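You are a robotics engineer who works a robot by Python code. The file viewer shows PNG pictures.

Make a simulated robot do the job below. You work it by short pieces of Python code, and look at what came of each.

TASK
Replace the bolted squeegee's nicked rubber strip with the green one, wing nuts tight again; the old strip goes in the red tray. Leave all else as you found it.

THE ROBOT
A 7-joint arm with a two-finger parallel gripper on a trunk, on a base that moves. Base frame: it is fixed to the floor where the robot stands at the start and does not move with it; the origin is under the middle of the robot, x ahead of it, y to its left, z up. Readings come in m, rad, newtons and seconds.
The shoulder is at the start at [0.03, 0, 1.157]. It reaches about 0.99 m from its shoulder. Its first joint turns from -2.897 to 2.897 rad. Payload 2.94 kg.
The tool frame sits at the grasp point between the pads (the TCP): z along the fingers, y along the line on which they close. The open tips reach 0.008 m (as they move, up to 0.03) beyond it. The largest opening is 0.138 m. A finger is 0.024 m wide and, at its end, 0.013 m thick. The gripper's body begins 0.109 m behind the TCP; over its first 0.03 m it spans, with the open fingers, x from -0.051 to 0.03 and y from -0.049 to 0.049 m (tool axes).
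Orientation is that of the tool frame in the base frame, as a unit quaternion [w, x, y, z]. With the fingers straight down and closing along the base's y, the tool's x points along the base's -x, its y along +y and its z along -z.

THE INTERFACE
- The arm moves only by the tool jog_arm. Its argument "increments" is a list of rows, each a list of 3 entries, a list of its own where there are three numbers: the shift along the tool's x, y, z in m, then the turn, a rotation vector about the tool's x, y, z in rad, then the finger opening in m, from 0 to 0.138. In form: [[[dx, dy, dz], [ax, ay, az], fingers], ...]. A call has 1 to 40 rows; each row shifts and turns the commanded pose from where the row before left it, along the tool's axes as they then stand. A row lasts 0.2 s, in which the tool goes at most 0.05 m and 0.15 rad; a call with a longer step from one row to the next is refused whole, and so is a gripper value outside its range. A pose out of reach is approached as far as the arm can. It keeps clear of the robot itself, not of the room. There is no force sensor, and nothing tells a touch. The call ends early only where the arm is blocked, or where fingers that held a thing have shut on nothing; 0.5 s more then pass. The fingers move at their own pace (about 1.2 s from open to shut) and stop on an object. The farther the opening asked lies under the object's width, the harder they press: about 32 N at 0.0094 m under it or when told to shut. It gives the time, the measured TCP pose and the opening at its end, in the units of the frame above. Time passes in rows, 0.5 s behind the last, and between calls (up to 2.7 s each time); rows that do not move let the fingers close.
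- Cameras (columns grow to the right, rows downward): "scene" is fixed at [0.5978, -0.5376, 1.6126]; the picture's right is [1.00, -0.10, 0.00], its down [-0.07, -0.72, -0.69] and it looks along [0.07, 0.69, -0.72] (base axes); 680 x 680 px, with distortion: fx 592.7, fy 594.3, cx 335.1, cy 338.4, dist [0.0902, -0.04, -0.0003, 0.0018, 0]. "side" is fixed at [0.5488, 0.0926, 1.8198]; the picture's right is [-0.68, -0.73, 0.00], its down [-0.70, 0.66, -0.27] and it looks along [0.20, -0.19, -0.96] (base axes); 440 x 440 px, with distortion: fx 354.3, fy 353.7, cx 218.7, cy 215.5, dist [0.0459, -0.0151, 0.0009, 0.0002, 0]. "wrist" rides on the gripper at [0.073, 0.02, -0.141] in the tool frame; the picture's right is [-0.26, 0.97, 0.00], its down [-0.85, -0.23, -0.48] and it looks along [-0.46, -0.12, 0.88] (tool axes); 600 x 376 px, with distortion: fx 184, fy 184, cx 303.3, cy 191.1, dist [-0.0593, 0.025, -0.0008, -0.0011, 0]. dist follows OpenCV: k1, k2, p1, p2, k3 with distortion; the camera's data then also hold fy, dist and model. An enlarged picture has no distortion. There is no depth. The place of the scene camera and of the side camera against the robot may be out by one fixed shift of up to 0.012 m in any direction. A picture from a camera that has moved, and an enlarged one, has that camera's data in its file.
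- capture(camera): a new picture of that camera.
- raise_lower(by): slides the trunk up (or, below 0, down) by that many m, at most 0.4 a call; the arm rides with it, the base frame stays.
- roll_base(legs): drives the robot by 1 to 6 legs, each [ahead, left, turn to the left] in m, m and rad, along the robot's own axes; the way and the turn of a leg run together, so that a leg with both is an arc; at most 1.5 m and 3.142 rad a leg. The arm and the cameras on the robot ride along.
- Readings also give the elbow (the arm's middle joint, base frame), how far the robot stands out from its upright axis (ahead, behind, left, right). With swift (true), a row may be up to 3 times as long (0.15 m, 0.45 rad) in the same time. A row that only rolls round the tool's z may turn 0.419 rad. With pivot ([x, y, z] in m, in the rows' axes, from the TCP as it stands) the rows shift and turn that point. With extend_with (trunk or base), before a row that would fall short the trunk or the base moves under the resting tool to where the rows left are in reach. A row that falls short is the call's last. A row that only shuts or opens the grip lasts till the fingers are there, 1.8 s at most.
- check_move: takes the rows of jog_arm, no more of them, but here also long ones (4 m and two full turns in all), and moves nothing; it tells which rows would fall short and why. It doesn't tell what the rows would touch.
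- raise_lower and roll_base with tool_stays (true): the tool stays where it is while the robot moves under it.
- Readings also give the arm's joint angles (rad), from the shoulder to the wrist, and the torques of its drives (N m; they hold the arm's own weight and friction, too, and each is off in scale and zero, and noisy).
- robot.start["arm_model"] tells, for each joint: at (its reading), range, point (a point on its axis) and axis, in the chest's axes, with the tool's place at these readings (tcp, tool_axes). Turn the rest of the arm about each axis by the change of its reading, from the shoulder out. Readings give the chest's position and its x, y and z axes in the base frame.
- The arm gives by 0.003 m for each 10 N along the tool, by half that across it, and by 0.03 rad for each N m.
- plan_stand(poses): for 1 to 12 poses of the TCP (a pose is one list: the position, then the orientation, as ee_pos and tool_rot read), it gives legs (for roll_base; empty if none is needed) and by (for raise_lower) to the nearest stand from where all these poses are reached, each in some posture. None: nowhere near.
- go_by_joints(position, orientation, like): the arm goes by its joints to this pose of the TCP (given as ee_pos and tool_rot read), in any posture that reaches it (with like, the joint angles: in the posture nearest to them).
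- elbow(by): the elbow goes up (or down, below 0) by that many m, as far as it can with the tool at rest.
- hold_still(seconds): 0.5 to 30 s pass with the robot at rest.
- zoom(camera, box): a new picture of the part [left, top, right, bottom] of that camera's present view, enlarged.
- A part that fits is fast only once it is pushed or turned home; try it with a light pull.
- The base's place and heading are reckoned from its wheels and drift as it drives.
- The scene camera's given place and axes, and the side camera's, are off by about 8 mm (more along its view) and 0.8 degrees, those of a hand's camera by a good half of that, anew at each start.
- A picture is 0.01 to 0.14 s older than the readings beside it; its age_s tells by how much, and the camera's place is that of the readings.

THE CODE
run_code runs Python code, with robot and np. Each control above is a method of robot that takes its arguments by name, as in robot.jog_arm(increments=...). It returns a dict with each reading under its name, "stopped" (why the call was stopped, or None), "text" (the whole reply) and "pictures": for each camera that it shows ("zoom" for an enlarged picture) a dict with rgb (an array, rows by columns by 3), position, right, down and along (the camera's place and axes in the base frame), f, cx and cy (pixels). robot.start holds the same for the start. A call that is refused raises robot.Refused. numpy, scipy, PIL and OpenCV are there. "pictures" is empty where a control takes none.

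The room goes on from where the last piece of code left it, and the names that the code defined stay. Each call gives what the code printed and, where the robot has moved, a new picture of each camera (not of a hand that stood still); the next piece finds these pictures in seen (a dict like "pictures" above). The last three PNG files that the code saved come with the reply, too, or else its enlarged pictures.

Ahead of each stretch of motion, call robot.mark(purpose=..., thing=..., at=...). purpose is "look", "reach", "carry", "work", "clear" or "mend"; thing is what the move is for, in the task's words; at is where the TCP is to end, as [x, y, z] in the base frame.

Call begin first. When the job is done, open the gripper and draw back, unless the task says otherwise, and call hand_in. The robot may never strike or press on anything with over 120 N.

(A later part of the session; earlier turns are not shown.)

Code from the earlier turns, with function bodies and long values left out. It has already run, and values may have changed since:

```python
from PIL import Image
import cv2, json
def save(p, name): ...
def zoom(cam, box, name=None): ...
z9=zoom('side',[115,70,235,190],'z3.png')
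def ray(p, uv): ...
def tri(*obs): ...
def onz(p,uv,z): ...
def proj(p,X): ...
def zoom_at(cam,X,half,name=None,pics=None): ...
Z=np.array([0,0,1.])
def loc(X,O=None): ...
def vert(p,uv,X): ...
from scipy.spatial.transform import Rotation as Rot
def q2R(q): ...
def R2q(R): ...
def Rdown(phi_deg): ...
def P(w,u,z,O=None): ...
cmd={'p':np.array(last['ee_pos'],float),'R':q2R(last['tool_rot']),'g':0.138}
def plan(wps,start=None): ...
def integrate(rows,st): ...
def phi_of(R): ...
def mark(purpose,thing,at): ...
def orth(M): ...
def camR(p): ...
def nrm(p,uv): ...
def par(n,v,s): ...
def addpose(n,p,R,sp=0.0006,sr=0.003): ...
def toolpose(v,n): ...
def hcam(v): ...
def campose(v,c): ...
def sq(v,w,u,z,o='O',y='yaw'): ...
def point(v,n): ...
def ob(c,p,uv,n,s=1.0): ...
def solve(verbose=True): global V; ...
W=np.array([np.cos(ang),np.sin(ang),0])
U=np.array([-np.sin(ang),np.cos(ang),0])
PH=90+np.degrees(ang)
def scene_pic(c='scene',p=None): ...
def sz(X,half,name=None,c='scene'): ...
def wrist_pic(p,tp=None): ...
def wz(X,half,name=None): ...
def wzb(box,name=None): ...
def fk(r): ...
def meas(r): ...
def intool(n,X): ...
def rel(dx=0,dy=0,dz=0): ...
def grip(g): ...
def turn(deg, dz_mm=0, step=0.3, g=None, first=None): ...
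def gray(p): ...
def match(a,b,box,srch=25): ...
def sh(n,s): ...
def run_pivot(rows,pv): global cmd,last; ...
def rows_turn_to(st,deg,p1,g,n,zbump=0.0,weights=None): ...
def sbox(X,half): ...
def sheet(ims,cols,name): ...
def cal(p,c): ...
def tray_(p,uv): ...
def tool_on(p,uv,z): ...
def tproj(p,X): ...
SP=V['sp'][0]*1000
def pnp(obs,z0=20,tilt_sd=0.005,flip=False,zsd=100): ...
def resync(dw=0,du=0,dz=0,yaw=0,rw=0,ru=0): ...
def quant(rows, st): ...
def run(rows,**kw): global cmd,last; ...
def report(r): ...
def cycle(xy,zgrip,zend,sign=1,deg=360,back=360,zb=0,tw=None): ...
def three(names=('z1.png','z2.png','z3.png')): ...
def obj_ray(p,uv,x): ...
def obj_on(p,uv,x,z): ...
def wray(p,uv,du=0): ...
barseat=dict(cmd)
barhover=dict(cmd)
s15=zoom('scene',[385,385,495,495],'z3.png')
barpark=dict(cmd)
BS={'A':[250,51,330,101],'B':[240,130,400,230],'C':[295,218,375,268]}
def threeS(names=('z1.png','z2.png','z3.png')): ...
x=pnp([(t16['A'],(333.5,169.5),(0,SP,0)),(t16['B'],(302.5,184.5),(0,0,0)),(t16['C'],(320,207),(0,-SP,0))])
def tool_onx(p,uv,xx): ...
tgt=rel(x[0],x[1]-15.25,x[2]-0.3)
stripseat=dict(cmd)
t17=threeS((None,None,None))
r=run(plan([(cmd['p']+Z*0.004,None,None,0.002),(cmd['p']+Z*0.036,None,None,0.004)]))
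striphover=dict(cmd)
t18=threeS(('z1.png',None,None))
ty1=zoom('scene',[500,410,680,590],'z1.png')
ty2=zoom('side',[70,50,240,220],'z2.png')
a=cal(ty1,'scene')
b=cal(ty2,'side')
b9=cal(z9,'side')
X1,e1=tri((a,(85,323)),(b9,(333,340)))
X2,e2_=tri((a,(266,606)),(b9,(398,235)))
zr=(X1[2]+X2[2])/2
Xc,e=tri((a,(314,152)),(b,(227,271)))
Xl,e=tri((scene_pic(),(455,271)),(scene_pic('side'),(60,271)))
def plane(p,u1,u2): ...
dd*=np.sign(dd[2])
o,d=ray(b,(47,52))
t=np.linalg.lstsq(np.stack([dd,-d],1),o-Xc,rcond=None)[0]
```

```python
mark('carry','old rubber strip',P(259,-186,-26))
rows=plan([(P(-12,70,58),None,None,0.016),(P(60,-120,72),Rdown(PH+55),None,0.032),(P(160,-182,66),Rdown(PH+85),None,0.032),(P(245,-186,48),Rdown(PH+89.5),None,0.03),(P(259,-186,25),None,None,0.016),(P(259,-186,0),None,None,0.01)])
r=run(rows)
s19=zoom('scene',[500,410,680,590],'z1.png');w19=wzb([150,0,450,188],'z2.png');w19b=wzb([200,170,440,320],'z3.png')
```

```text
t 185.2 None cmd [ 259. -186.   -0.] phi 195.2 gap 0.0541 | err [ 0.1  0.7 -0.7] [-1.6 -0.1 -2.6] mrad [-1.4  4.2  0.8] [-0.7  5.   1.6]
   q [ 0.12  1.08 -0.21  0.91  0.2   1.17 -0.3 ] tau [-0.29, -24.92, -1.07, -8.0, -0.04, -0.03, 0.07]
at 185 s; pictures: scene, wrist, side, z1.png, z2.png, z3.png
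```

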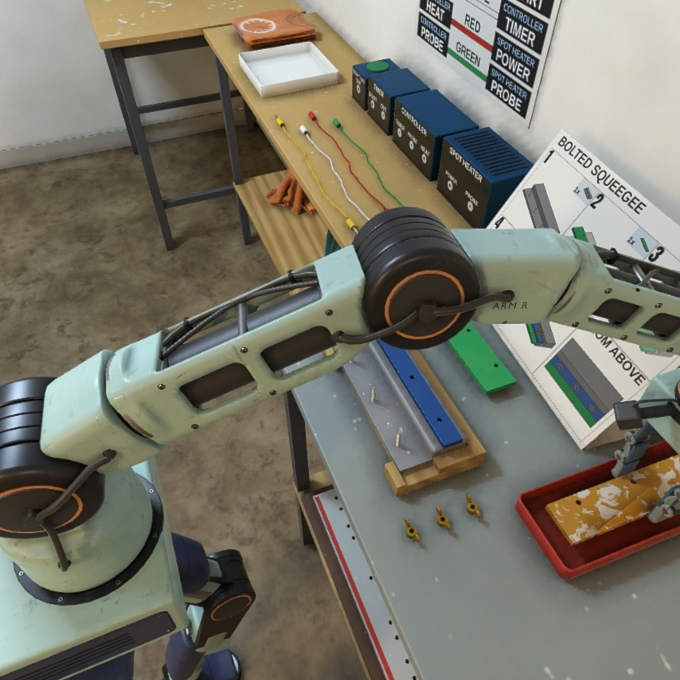

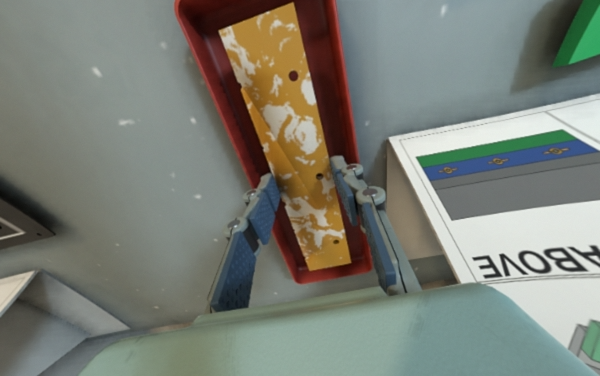

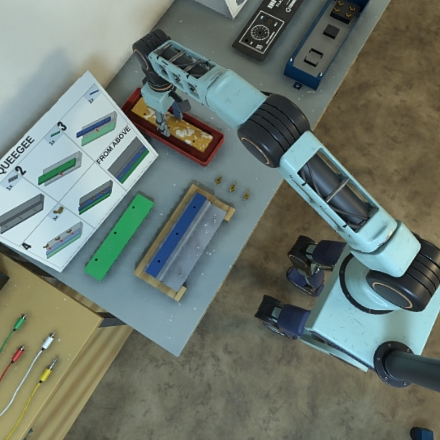

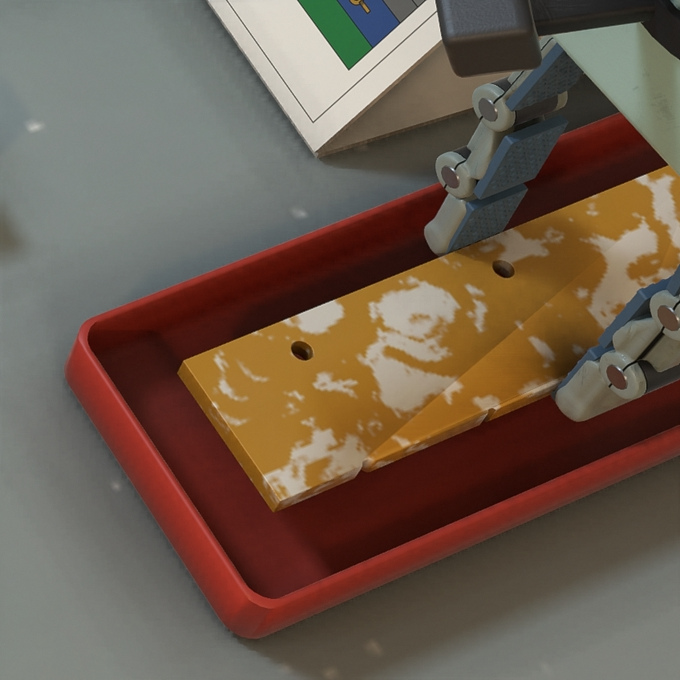

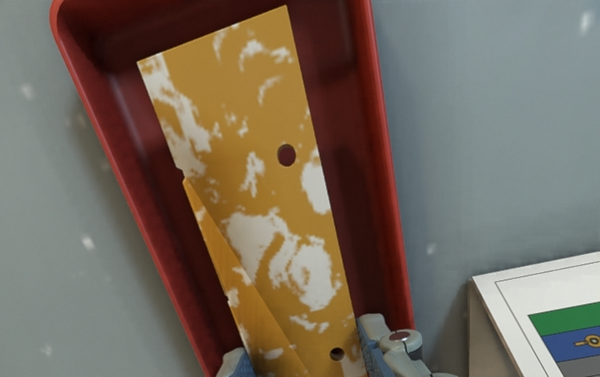

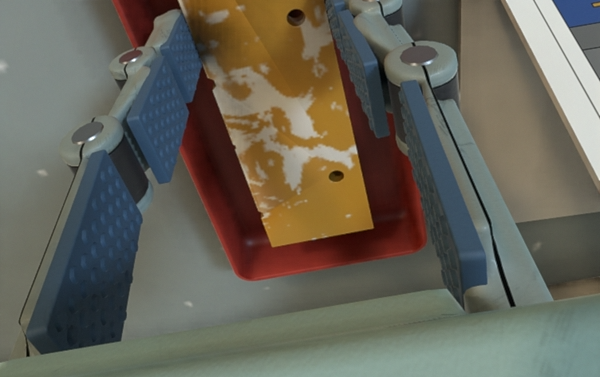

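```python
r=run(plan([(P(259,-186,-18),None,None,0.006),(P(259,-186,-24.6),None,None,0.0023)])+grip(0.042)+grip(0.062))
mark('reach','green rubber strip',P(200.5,166.3,-16.5))
rows=plan([(P(259,-186,-14),None,None,0.006),(P(259,-186,22),None,None,0.012),(P(235,-180,52),Rdown(PH+80),None,0.022),(P(185,-100,62),Rdown(PH+55),0.068,0.032),(P(190,130,56),Rdown(PH+4),None,0.035),(P(200.5,166.3,28),Rdown(PH),None,0.018),(P(200.5,166.3,-3),None,None,0.009)])
print(len(rows));r=run(rows)
t20=threeS()
```

```text
t 187.2 None cmd [ 259.  -186.   -24.6] phi 195.2 gap 0.0614 | err [ 1.2 -1.2 -0.8] [-1.1 -1.5 -2. ] mrad [0.3 2.  2.8] [-1.6  3.   0.8]
   q [ 0.13  1.12 -0.21  0.91  0.2   1.13 -0.3 ] tau [-1.27, -24.53, -1.21, -6.91, -0.03, -0.03, 0.11]
25
t 192.6 None cmd [200.5 166.3  -3. ] phi 105.7 gap 0.0675 | err [ 0.3 -1.4  0.4] [1.6 0.2 1.2] mrad [-1.2  1.6 -1. ] [ 2.5  0.5 -2.6]
   q [-0.6   1.   -0.5   1.17  0.47  1.08  1.65] tau [-0.6, -22.35, -2.92, -6.19, 0.04, 0.0, 0.05]
at 193 s; pictures: scene, wrist, side, z1.png, z2.png, z3.png
```

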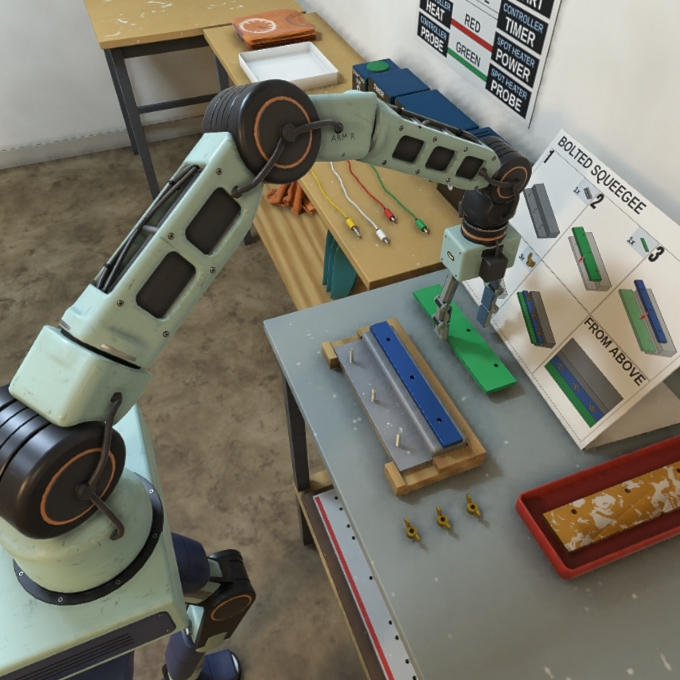

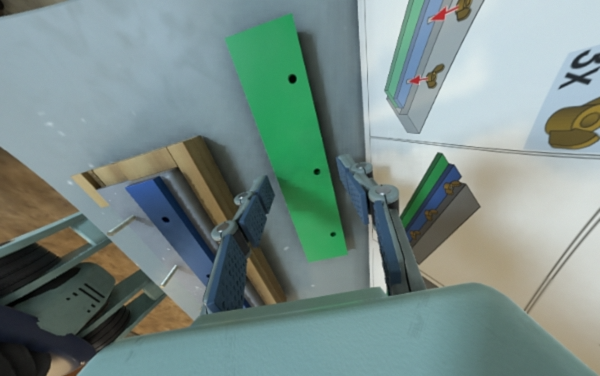

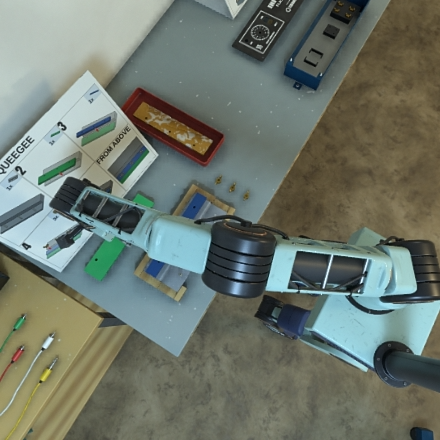

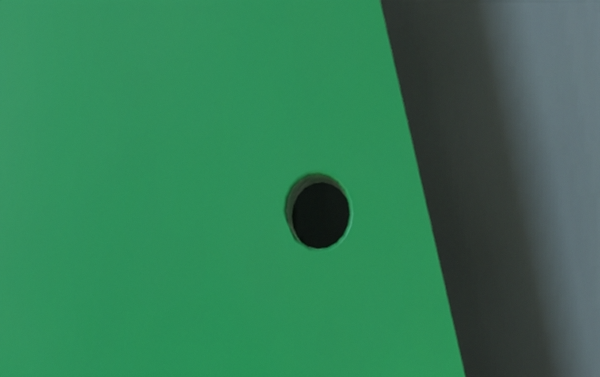

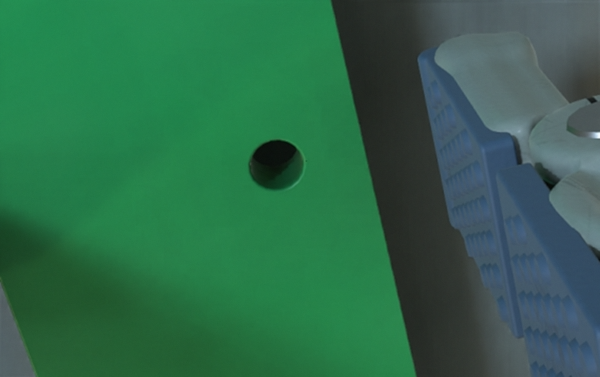

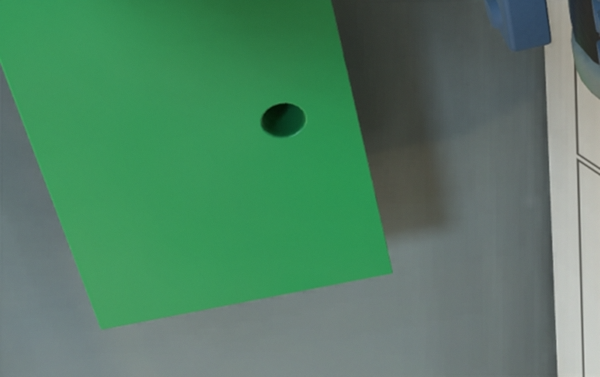

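```python
x=pnp([(t20['A'],(318.5,211),(0,SP,0)),(t20['B'],(277.5,165),(0,0,0)),(t20['C'],(283.5,120.5),(0,-SP,0))])
print(obj_on(t20['C'],(103,330),x,0),obj_on(t20['C'],(393,273),x,0))
assert abs(x[0])<4 and abs(x[1]-15.25)<4 and abs(x[2]-35)<4
tgt=rel(x[0],x[1]-15.25,x[2]-21.5)
r=run(plan([(tgt,cmd['R']@Rot.from_rotvec([0,0,x[5]]).as_matrix(),None,0.0048)])+grip(0.068)+grip(0.042));gp_=dict(cmd)
t21=threeS((None,None,None))
assert 0.05<r['finger_gap']<0.057
mark('carry','green rubber strip',stripseat['p'])
l=loc(cmd['p']);ph=loc(striphover['p'])
rows=plan([(cmd['p']+Z*0.008,None,None,0.004),(P(l[0]-3,l[1],30),None,None,0.014),(P(170,155,58),None,None,0.022),(P(20,98,60),striphover['R'],None,0.028),(P(ph[0],ph[1],48),None,None,0.014),(striphover['p'],None,None,0.005)])
r=run(rows)
t22=threeS();t22['top']=wzb([215,0,335,75]);t22['end']=wzb([360,210,460,273]);t22['bar']=wzb([330,30,430,93])
```

```text
pnp t [-0.97 13.54 35.21] rot mrad [ 0.   0.3 -1.5] res [ 0.2 -0.  -0.4  0.1  0.2 -0. ]
[ -41.77 -125.46    0.  ] [  12.01 -125.3     0.  ]
t 194.2 None cmd [198.8 165.3 -16.7] phi 105.9 gap 0.054 | err [0.8 0.2 0.9] [1.5 0.8 1. ] mrad [ 1.6  1.2 -3. ] [ 3.3  1.1 -3.8]
   q [-0.6   1.01 -0.49  1.18  0.48  1.05  1.64] tau [-0.57, -21.82, -3.48, -6.29, -0.16, 0.23, 0.11]
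t 198.3 None cmd [-15.1  85.7  35. ] phi 105.6 gap 0.054 | err [ 2.3 -0.4 -0.6] [1.5 0.3 0. ] mrad [0.4 2.8 1. ] [ 2.5  3.4 -1.8]
   q [-0.84  0.42 -0.6   2.13  0.37  0.7   1.56] tau [-1.24, -13.74, -2.19, -5.39, -0.03, -0.04, 0.09]
at 198 s; pictures: scene, wrist, side, z1.png, z2.png, z3.png
```

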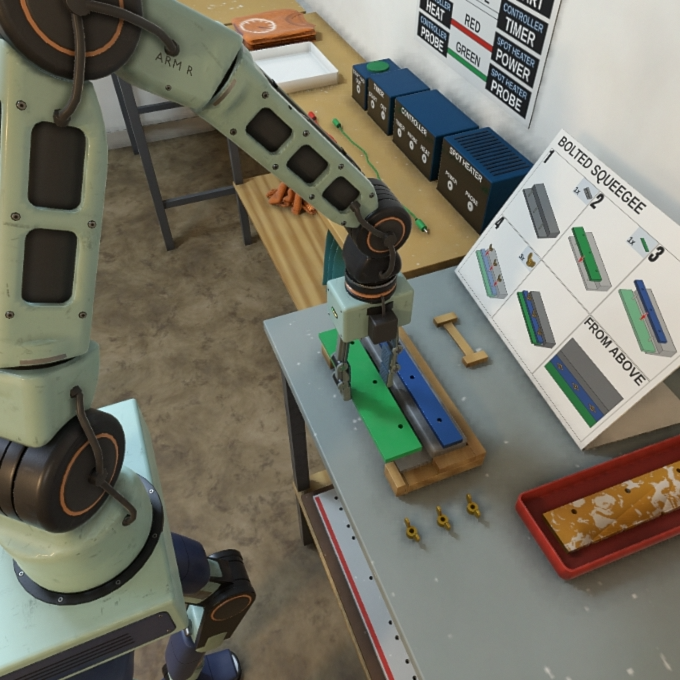

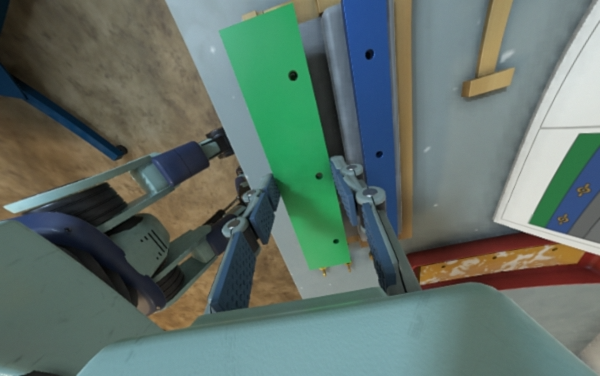

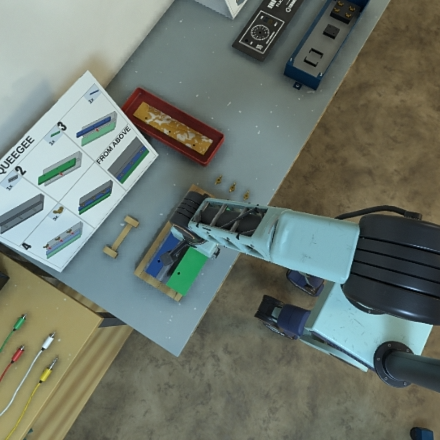

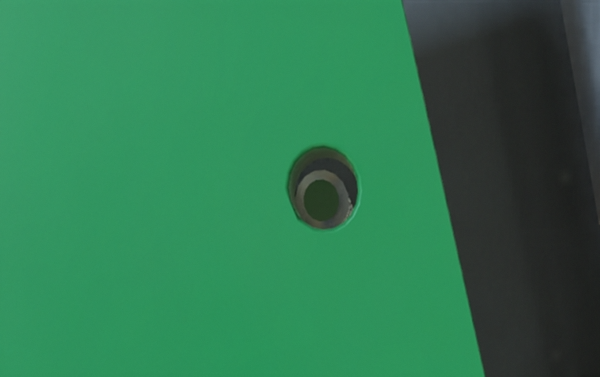

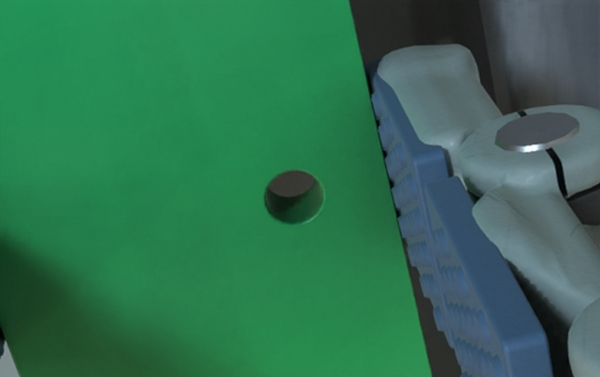

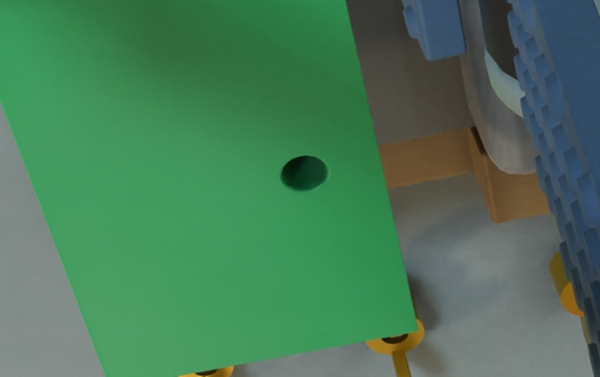

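```python
sheet([t17['A']['rgb'],t17['B']['rgb'],t17['C']['rgb'],t18['C']['rgb']],2,'z1.png')
print('cradle in C',match(t18['C'],t22['C'],(470,110,545,230)),'frame end',match(t18['end'],t22['end'],(230,80,380,220)),'bar',match(t18['bar'],t22['bar'],(170,80,310,210)))
xg=pnp([(t22['A'],(324.5,188),(0,SP,0)),(t22['B'],(294.5,197),(0,0,0)),(t22['C'],(304.5,173.5),(0,-SP,0))])
print('hole A',tool_on(t22['A'],(324.5,188),xg[2]),'stud A',tool_on(t22['A'],(320.5,200),36.3),'old: hole',tool_on(t18['A'],(326,190),21.5),'stud',tool_on(t18['A'],(327.5,197),36.3))
sheet([t18['end']['rgb'],t22['end']['rgb'],t18['bar']['rgb'],t22['bar']['rgb']],2,'z2.png')
```

```text
cradle in C [-1.09  4.86  0.94] frame end [0.14 3.9  0.98] bar [-2.92  1.86  0.99]
pnp t [-0.31 15.06 21.68] rot mrad [-0.  -0.3 -0.8] res [-0.  -0.   0.1  0.  -0.  -0. ]
hole A [85.0417 14.995  21.6803] stud A [85.4363 13.8923 36.3   ] old: hole [84.8155 15.0978 21.5   ] stud [85.5009 14.7419 36.3   ]
at 198 s; pictures: z1.png, z2.png
```

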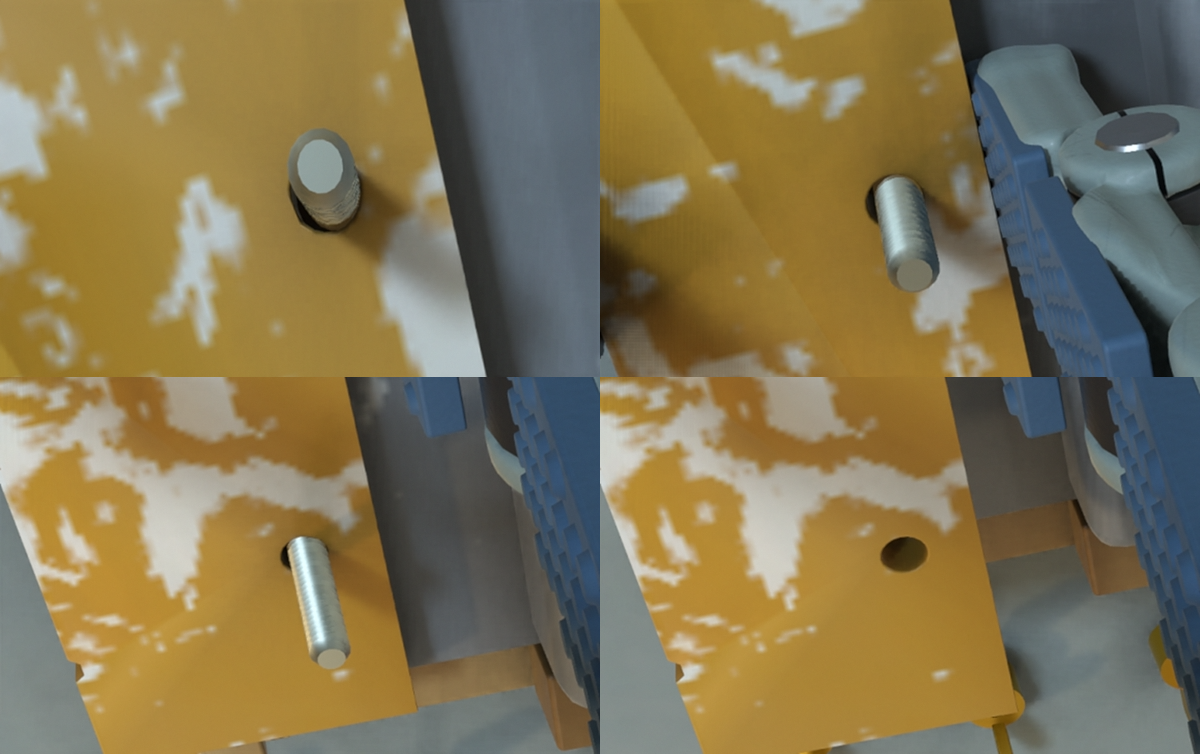

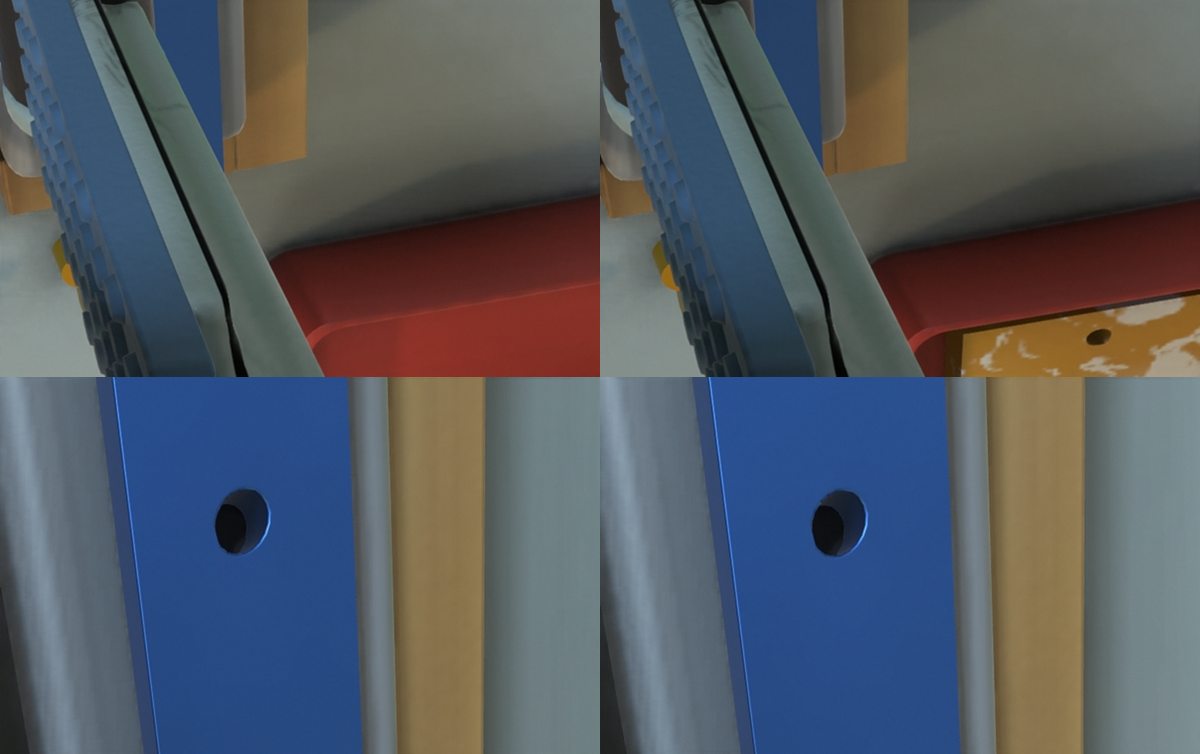

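```python
p1=rel(0.3,-0.9,1.0)
r=run(plan([(p1,cmd['R']@Rot.from_rotvec([0,0,-0.001]).as_matrix(),None,0.002),(p1-Z*0.011,None,None,0.002)]))
t23=threeS((None,None,None));sheet([t23[k]['rgb'][:,150:450] for k in 'ABC'],3,'z1.png');s23=zoom('scene',[305,320,485,500],'z3.png')
```

```text
t 200.0 None cmd [-16.  86.  23.] phi 105.7 gap 0.054 | err [ 1.7 -0.4 -0.3] [1.2 1.  0.9] mrad [ 1.6  1.2 -0. ] [2.2 1.6 0.3]
   q [-0.83  0.44 -0.59  2.13  0.4   0.67  1.54] tau [-0.47, -12.74, -1.79, -5.55, 0.01, -0.1, 0.07]
at 200 s; pictures: scene, wrist, side, z1.png, z3.png
```

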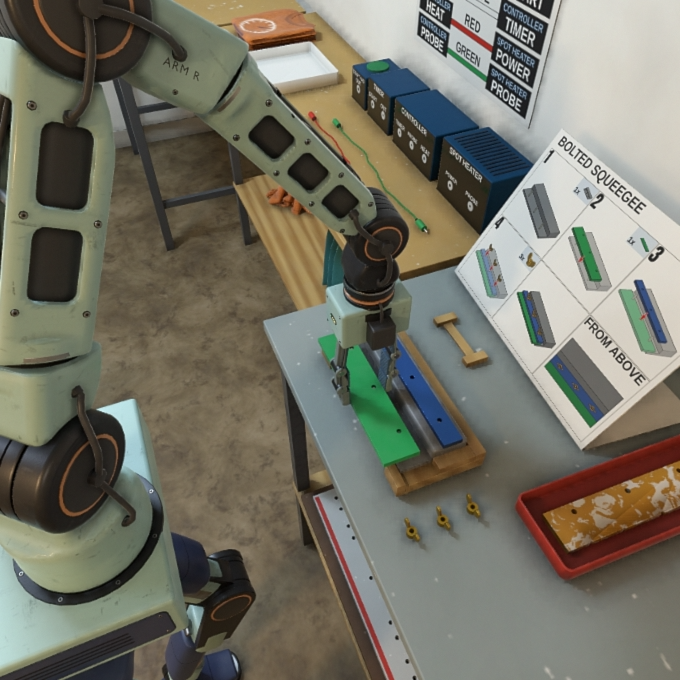

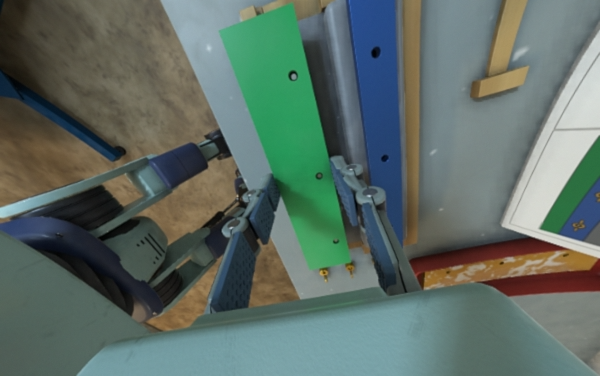

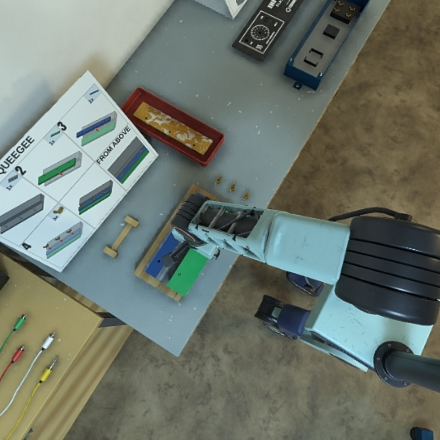

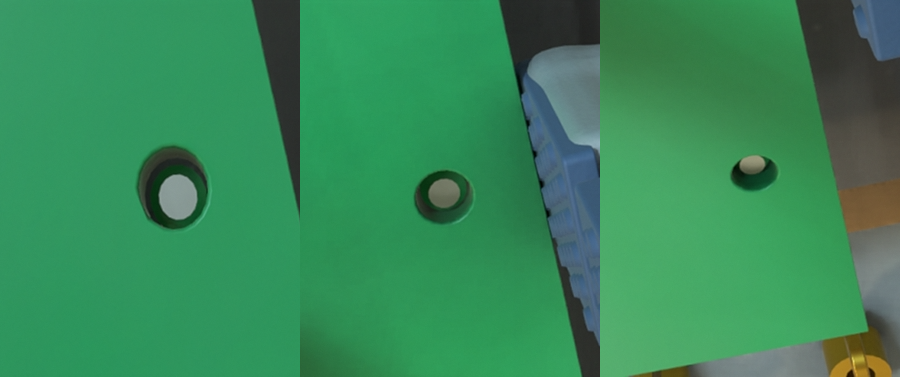

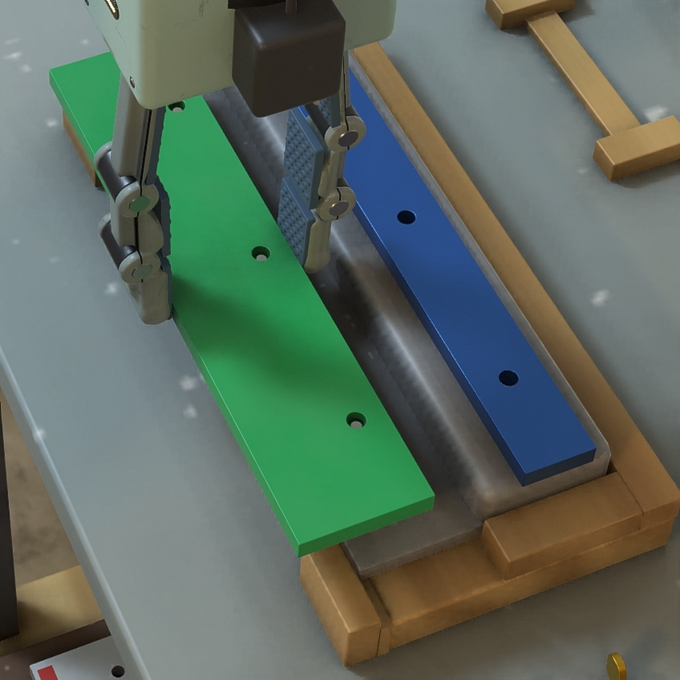

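```python
x=pnp([(t23['A'],(328,197),(0,SP,0)),(t23['B'],(294.5,193.5),(0,0,0)),(t23['C'],(302,164),(0,-SP,0))])
d=x-xg;print(d)
tgt=rel(d[0],d[1],x[2]-0.48+0.5)
r=run(plan([(rel(d[0],d[1],4),None,None,0.004),(tgt+Z*0.004,None,None,0.004),(tgt,None,None,0.002)]))
t24=threeS((None,None,None));sheet([t24[k]['rgb'][:,150:450] for k in 'ABC'],3,'z1.png');s24=zoom('scene',[370,400,480,510],'z3.png')
```

```text
pnp t [-0.95 15.08 24.32] rot mrad [ 0.   1.4 -0.1] res [ 0.1  0.  -0.3 -0.1  0.2  0.1]
[-0.6407  0.0165  2.6359  0.      0.0018  0.0007]
t 201.9 None cmd [-16.   85.4  -1.3] phi 105.7 gap 0.054 | err [ 0.5 -0.6  1.2] [0.  0.9 1.4] mrad [ 1.2 -1.6 -0. ] [ 3.7  1.9 -2.8]
   q [-0.79  0.49 -0.54  2.15  0.45  0.61  1.5 ] tau [-1.3, -12.67, -1.25, -3.42, 0.12, 0.37, 0.07]
at 202 s; pictures: scene, wrist, side, z1.png, z3.png
```

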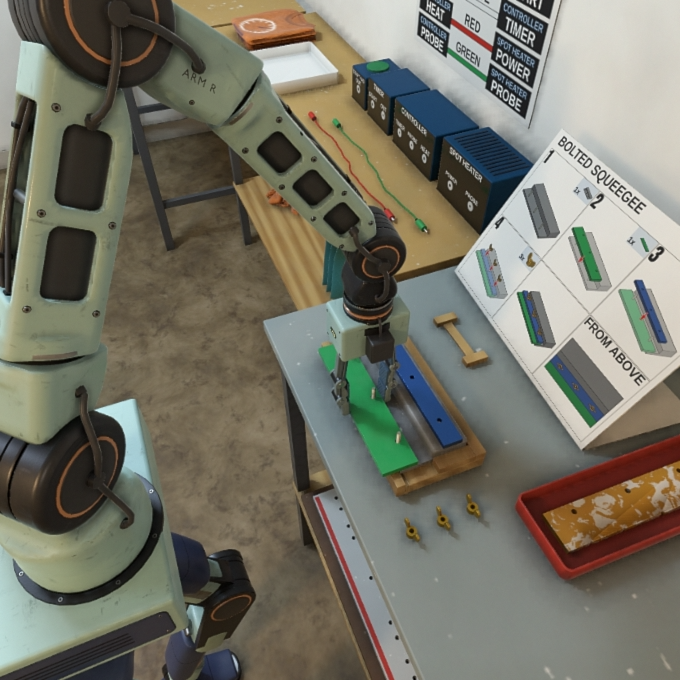

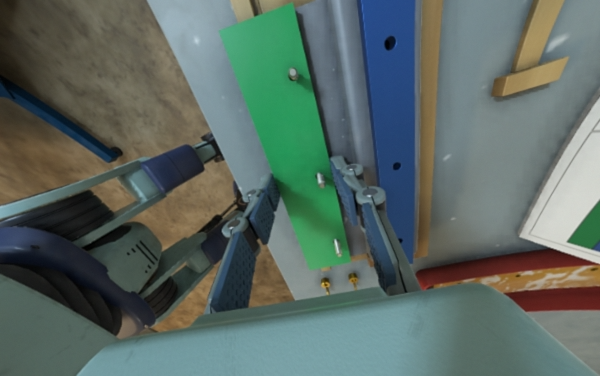

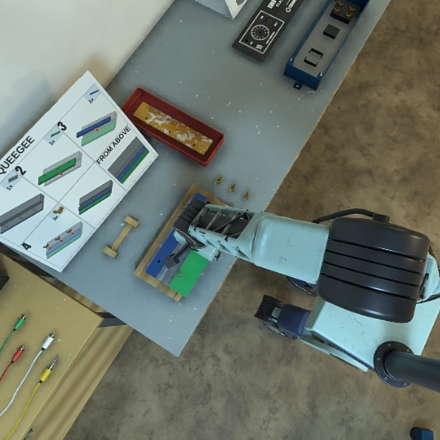

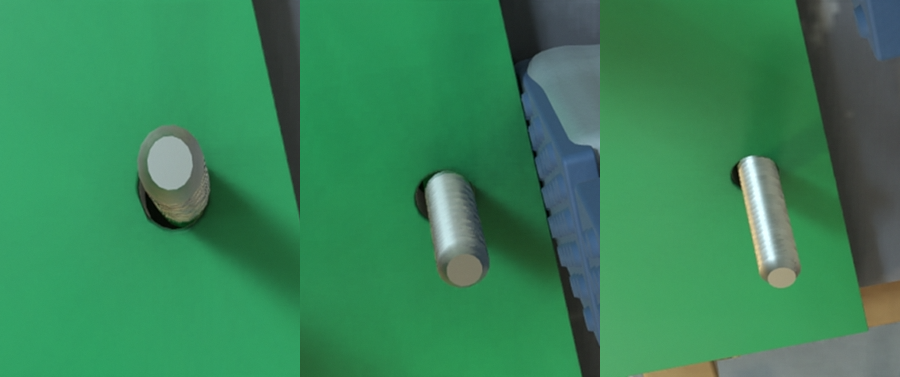

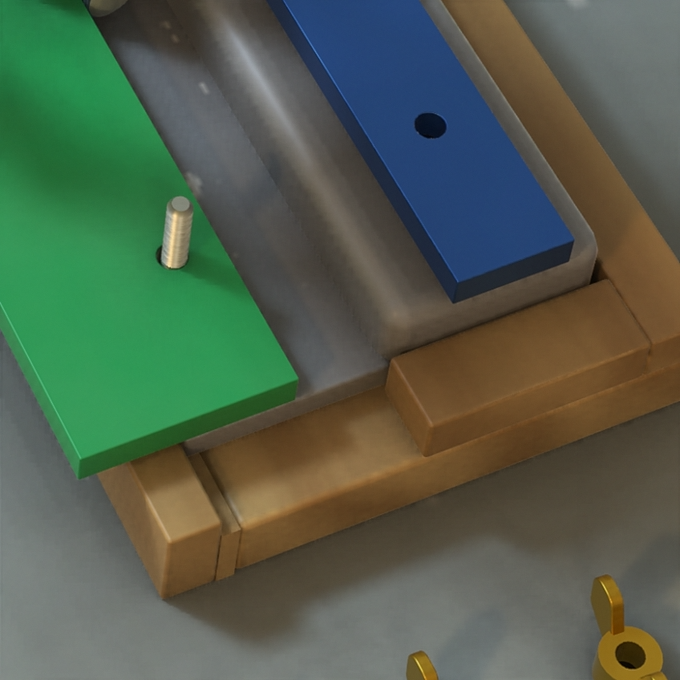

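```python
x24=pnp([(t24['A'],(319.5,163),(0,SP,0)),(t24['B'],(314,269.5),(0,0,0)),(t24['C'],(332.5,278),(0,-SP,0))])
sB=loc(rel(*x24[:3]));print(sB)
mark('reach','clamp bar',P(sB[0]+64,sB[1],16.5))
l=loc(cmd['p'])
r=run(grip(0.063)+plan([(P(l[0],l[1],8),None,None,0.005),(P(l[0],l[1],36),None,None,0.014),(P(0,l[1],45),None,None,0.02),(P(50,l[1],45),None,0.042,0.018),(P(sB[0]+64,sB[1],38),None,None,0.01),(P(sB[0]+64,sB[1],26),None,None,0.007)]))
t25=three()
```

```text
pnp t [-0.36 15.67  0.48] rot mrad [-0.  -1.5 -1.1] res [-0.1 -0.   0.3  0.1 -0.2 -0.1]
[-0.3 85.  -1.8]
t 205.1 None cmd [63.7 85.  26. ] phi 105.7 gap 0.054 | err [ 2.  -2.  -0.3] [0.7 0.5 0.5] mrad [ 1.6  1.2 -2.8] [ 4.5  1.9 -2.4]
   q [-0.7   0.59 -0.55  1.87  0.43  0.8   1.49] tau [-0.26, -16.86, -2.57, -5.9, -0.01, -0.1, 0.08]
at 205 s; pictures: scene, wrist, side, z1.png, z2.png, z3.png
```

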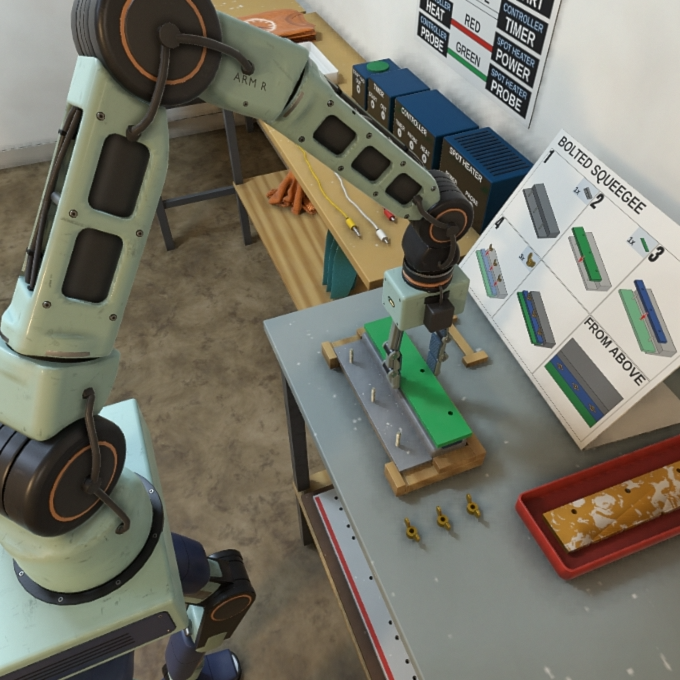

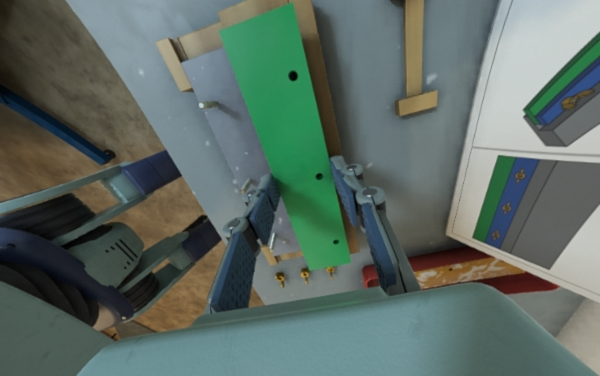

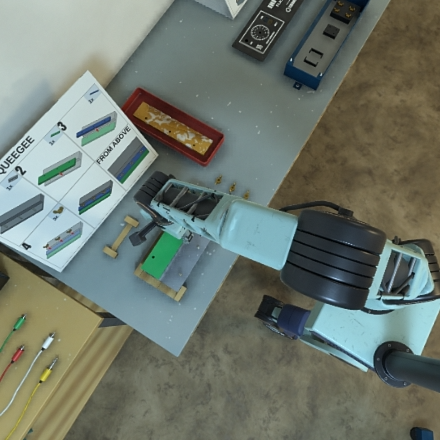

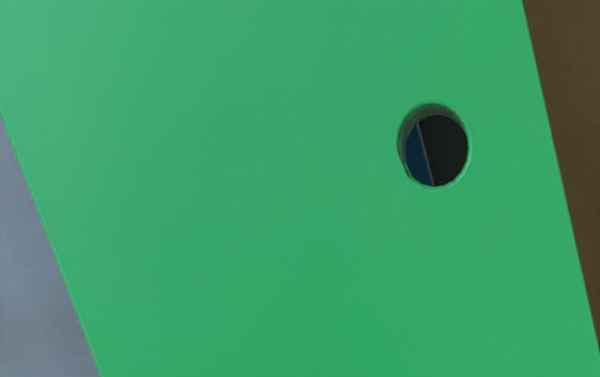

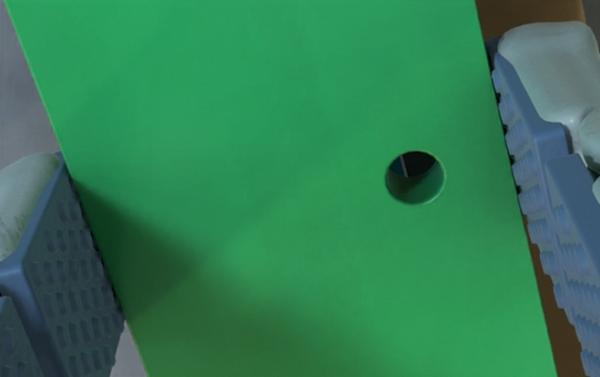

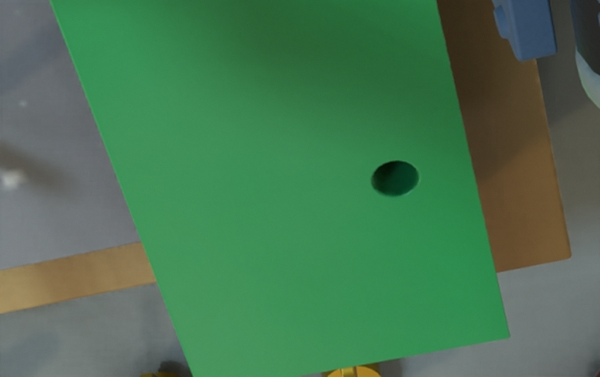

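```python
mark('mend','green rubber strip',P(-15.6,85.3,-1.2))
r=run(plan([(P(60,85,41),None,None,0.008),(P(-8,85.3,42),None,None,0.018),(P(-15.6,85.3,38),None,None,0.006),(P(-15.6,85.3,32),None,None,0.003)]))
t26=threeS((None,None,None));t26['end']=wzb([360,210,460,273]);t26['bar']=wzb([330,30,430,93])
sheet([t26[k]['rgb'] for k in 'ABC'],2,'z1.png')
print('cradle in C',match(t18['C'],t26['C'],(470,110,545,230)),'frame end',match(t18['end'],t26['end'],(230,80,380,220)),'bar',match(t18['bar'],t26['bar'],(170,80,310,210)))
s26=zoom('scene',[385,385,495,495],'z3.png');print('bar shift since parking',match(s15,s26,(300,180,500,400)))
```

```text
t 207.4 None cmd [-15.6  85.3  32. ] phi 105.7 gap 0.054 | err [1.2 0.9 0.4] [1.3 1.7 0.6] mrad [ 1.2 -1.6 -2.8] [ 4.2  0.7 -2.3]
   q [-0.86  0.43 -0.61  2.13  0.39  0.69  1.55] tau [-0.85, -13.34, -2.14, -5.16, -0.09, 0.01, 0.12]
cradle in C [ 5.72 16.45  0.83] frame end [ 7.69 11.98  0.97] bar [3.06 1.31 0.99]
bar shift since parking [-2.3   1.43  0.84]
at 207 s; pictures: scene, wrist, side, z1.png, z3.png
```

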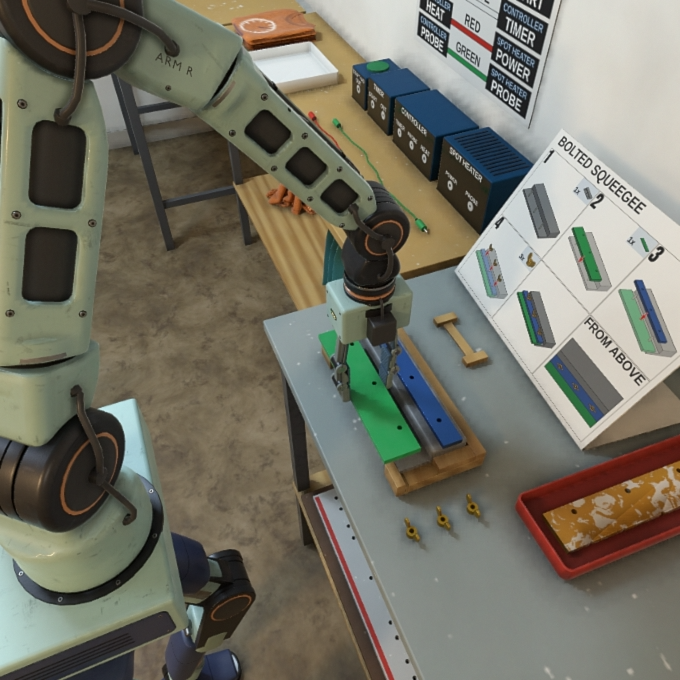

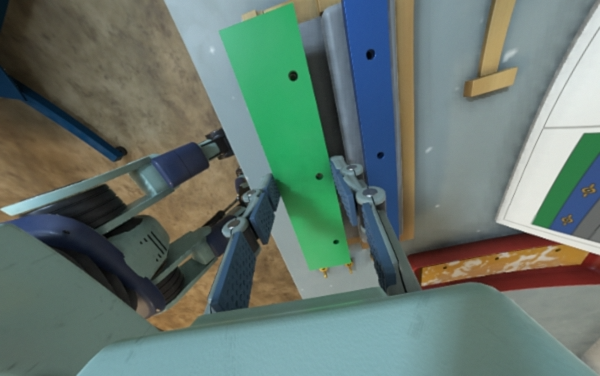

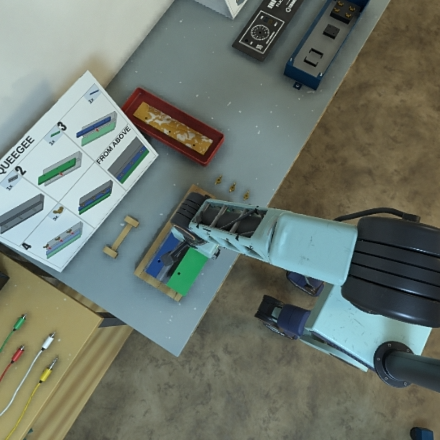

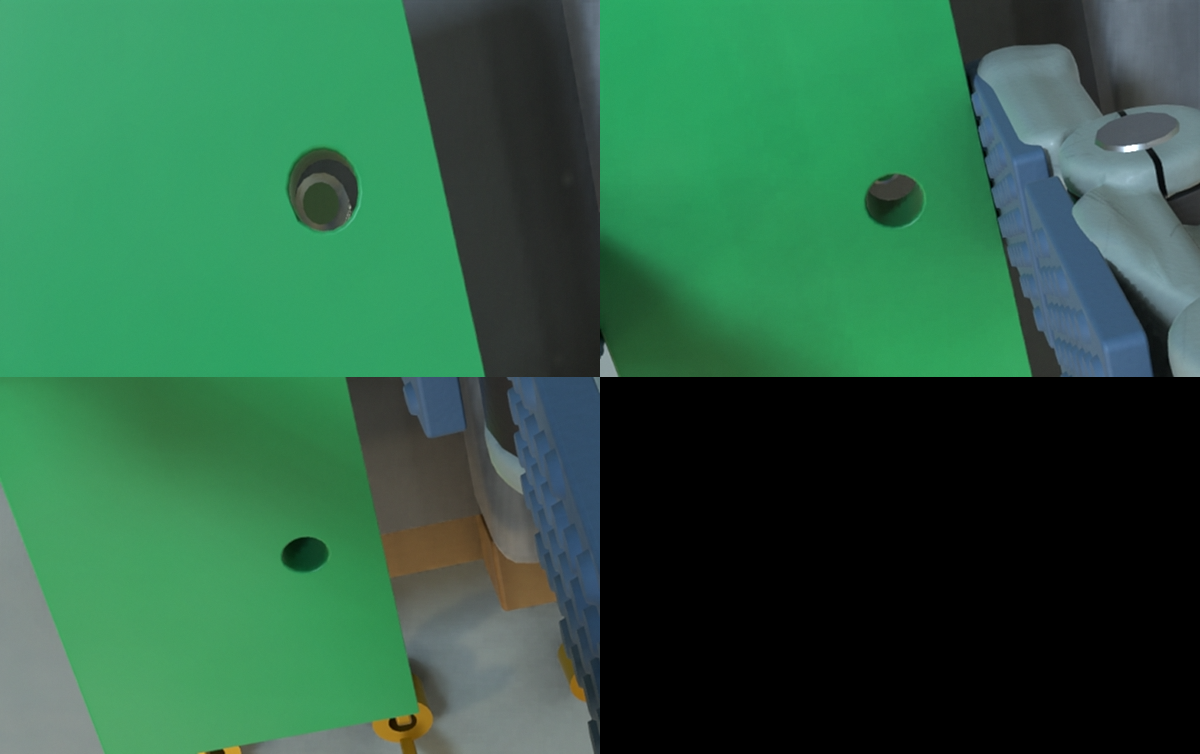

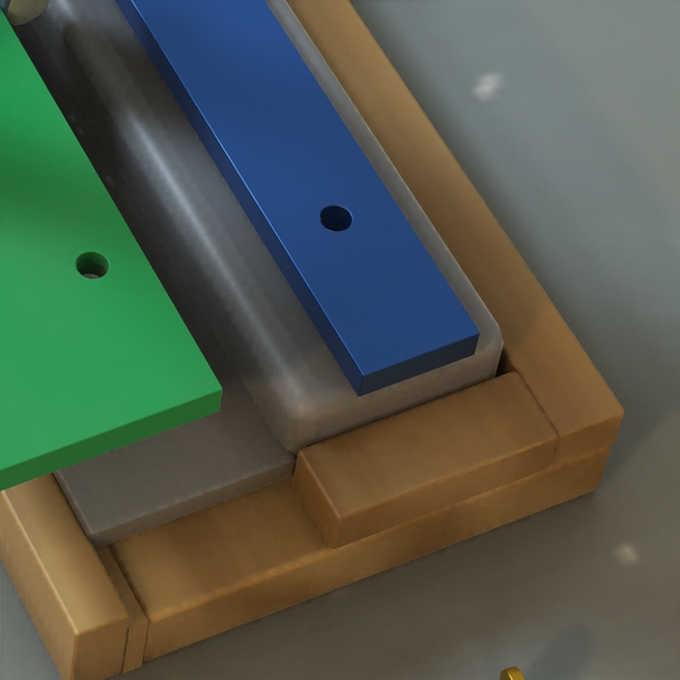

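```python
xg=pnp([(t26['A'],(324.5,190),(0,SP,0)),(t26['B'],(295,200),(0,0,0)),(t26['C'],(305,177),(0,-SP,0))])
print('stud A',tool_on(t26['A'],(321.5,201),33))
p1=rel(0,-0.75,0.5)
r=run(plan([(p1,cmd['R']@Rot.from_rotvec([0,0,-0.003]).as_matrix(),None,0.002),(p1-Z*0.009,None,None,0.002)]))
t27=threeS((None,None,None));sheet([t27[k]['rgb'][:,150:450] for k in 'ABC'],3,'z1.png')
```

```text
pnp t [-0.52 15.03 21.18] rot mrad [-0.  -0.8 -0.8] res [ 0.  -0.  -0.   0.1  0.  -0.1]
stud A [85.024  14.0609 33.    ]
t 208.9 None cmd [-16.4  85.3  22.5] phi 105.9 gap 0.054 | err [ 0.6 -0.3 -0.8] [ 0.3  0.3 -0.3] mrad [ 1.6  1.2 -5.8] [ 2.6  2.2 -4.3]
   q [-0.84  0.45 -0.6   2.14  0.41  0.66  1.53] tau [-0.92, -12.78, -1.88, -5.49, -0.04, -0.01, 0.11]
at 209 s; pictures: scene, wrist, side, z1.png
```

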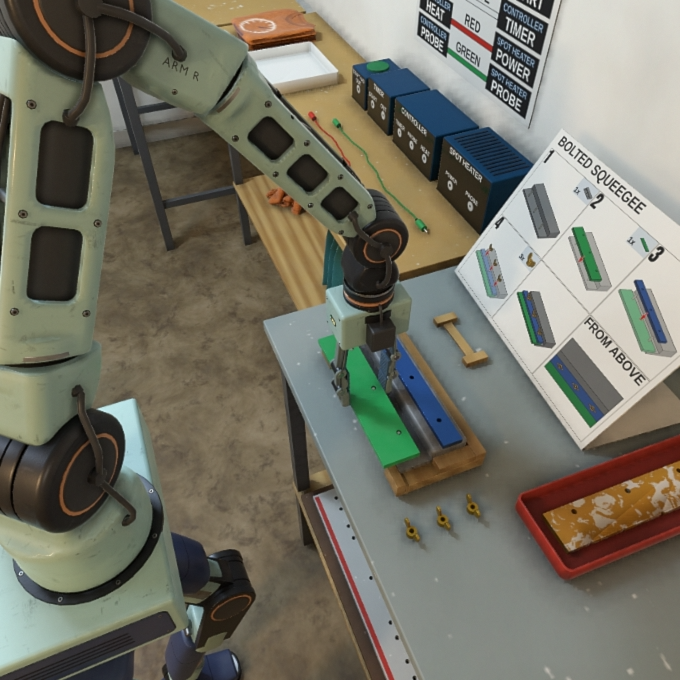

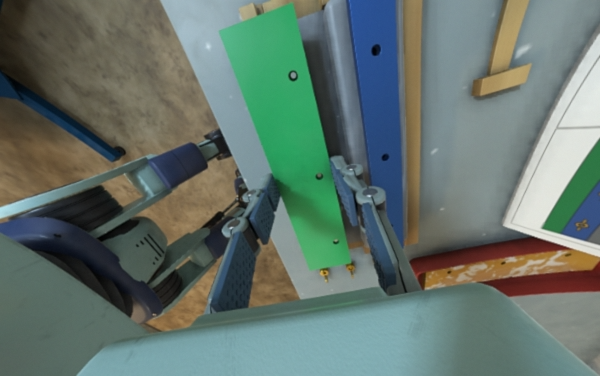

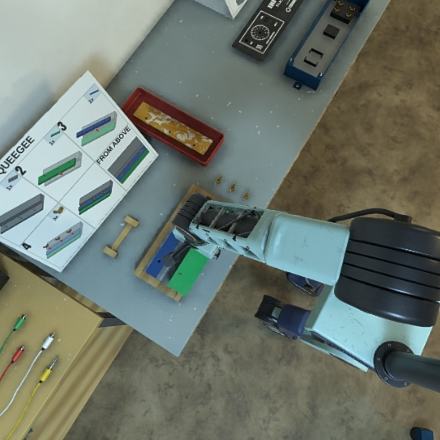

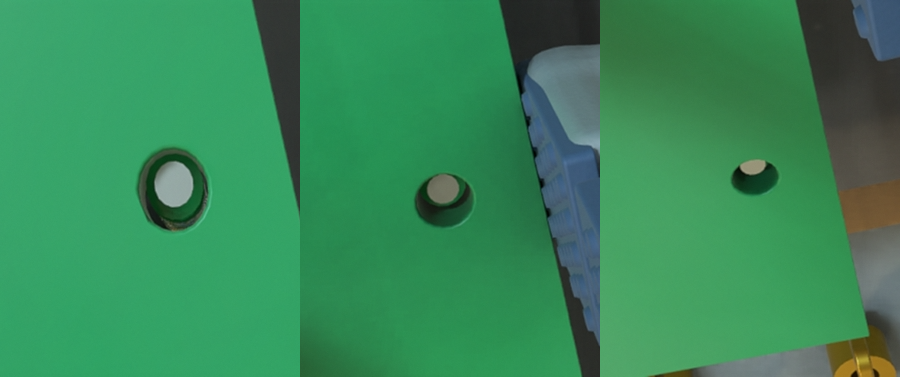

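```python
x=pnp([(t27['A'],(323.5,184),(0,SP,0)),(t27['B'],(293,189),(0,0,0)),(t27['C'],(302.5,165),(0,-SP,0))])
d=x-xg;print(d)
tgt=rel(d[0]*0.7,d[1]+0.3,x[2]-(xg[2]-21.2)+0.5)
r=run(plan([(rel(d[0]*0.7,d[1],4),None,None,0.004),(tgt+Z*0.004,None,None,0.004),(tgt,None,None,0.002)])+grip(0.042)+grip(0.064))
t28=threeS((None,None,None))
assert r['finger_gap']>0.06
l=loc(cmd['p']);bw_=l[0]+15.3+64.2
mark('reach','clamp bar',P(bw_,l[1],16.5))
r=run(plan([(P(l[0],l[1],8),None,0.064,0.005),(P(l[0],l[1],36),None,0.064,0.014),(P(0,l[1],45),None,0.064,0.02),(P(50,l[1],45),None,0.042,0.018),(P(bw_,l[1],38),None,0.042,0.01),(P(bw_,l[1],26),None,0.042,0.007)]))
t29=three()
```

```text
pnp t [ 0.2  15.06 23.11] rot mrad [-0.  -0.7 -1.1] res [ 0.1 -0.  -0.2  0.1  0.1 -0.1]
[ 0.7136  0.0373  1.924  -0.      0.0001 -0.0002]
t 211.1 None cmd [-16.1  85.8  -1.1] phi 105.9 gap 0.0637 | err [ 1.3  0.5 -1. ] [ 0.9  0.5 -0.6] mrad [ 6.  2. -3.] [ 3.3  1.4 -1. ]
   q [-0.8   0.5  -0.55  2.15  0.46  0.61  1.48] tau [-1.28, -12.96, -2.17, -5.13, -0.02, 0.07, 0.12]
t 214.0 None cmd [63.4 85.8 26. ] phi 105.9 gap 0.0416 | err [1.6 0.3 0.7] [ 1.5 -0.4  1.1] mrad [ 4. -2. -3.] [ 3.8 -2.3 -3.3]
   q [-0.71  0.6  -0.56  1.87  0.44  0.8   1.48] tau [-0.02, -16.21, -2.42, -5.44, 0.03, -0.03, 0.03]
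at 214 s; pictures: scene, wrist, side, z1.png, z2.png, z3.png
```

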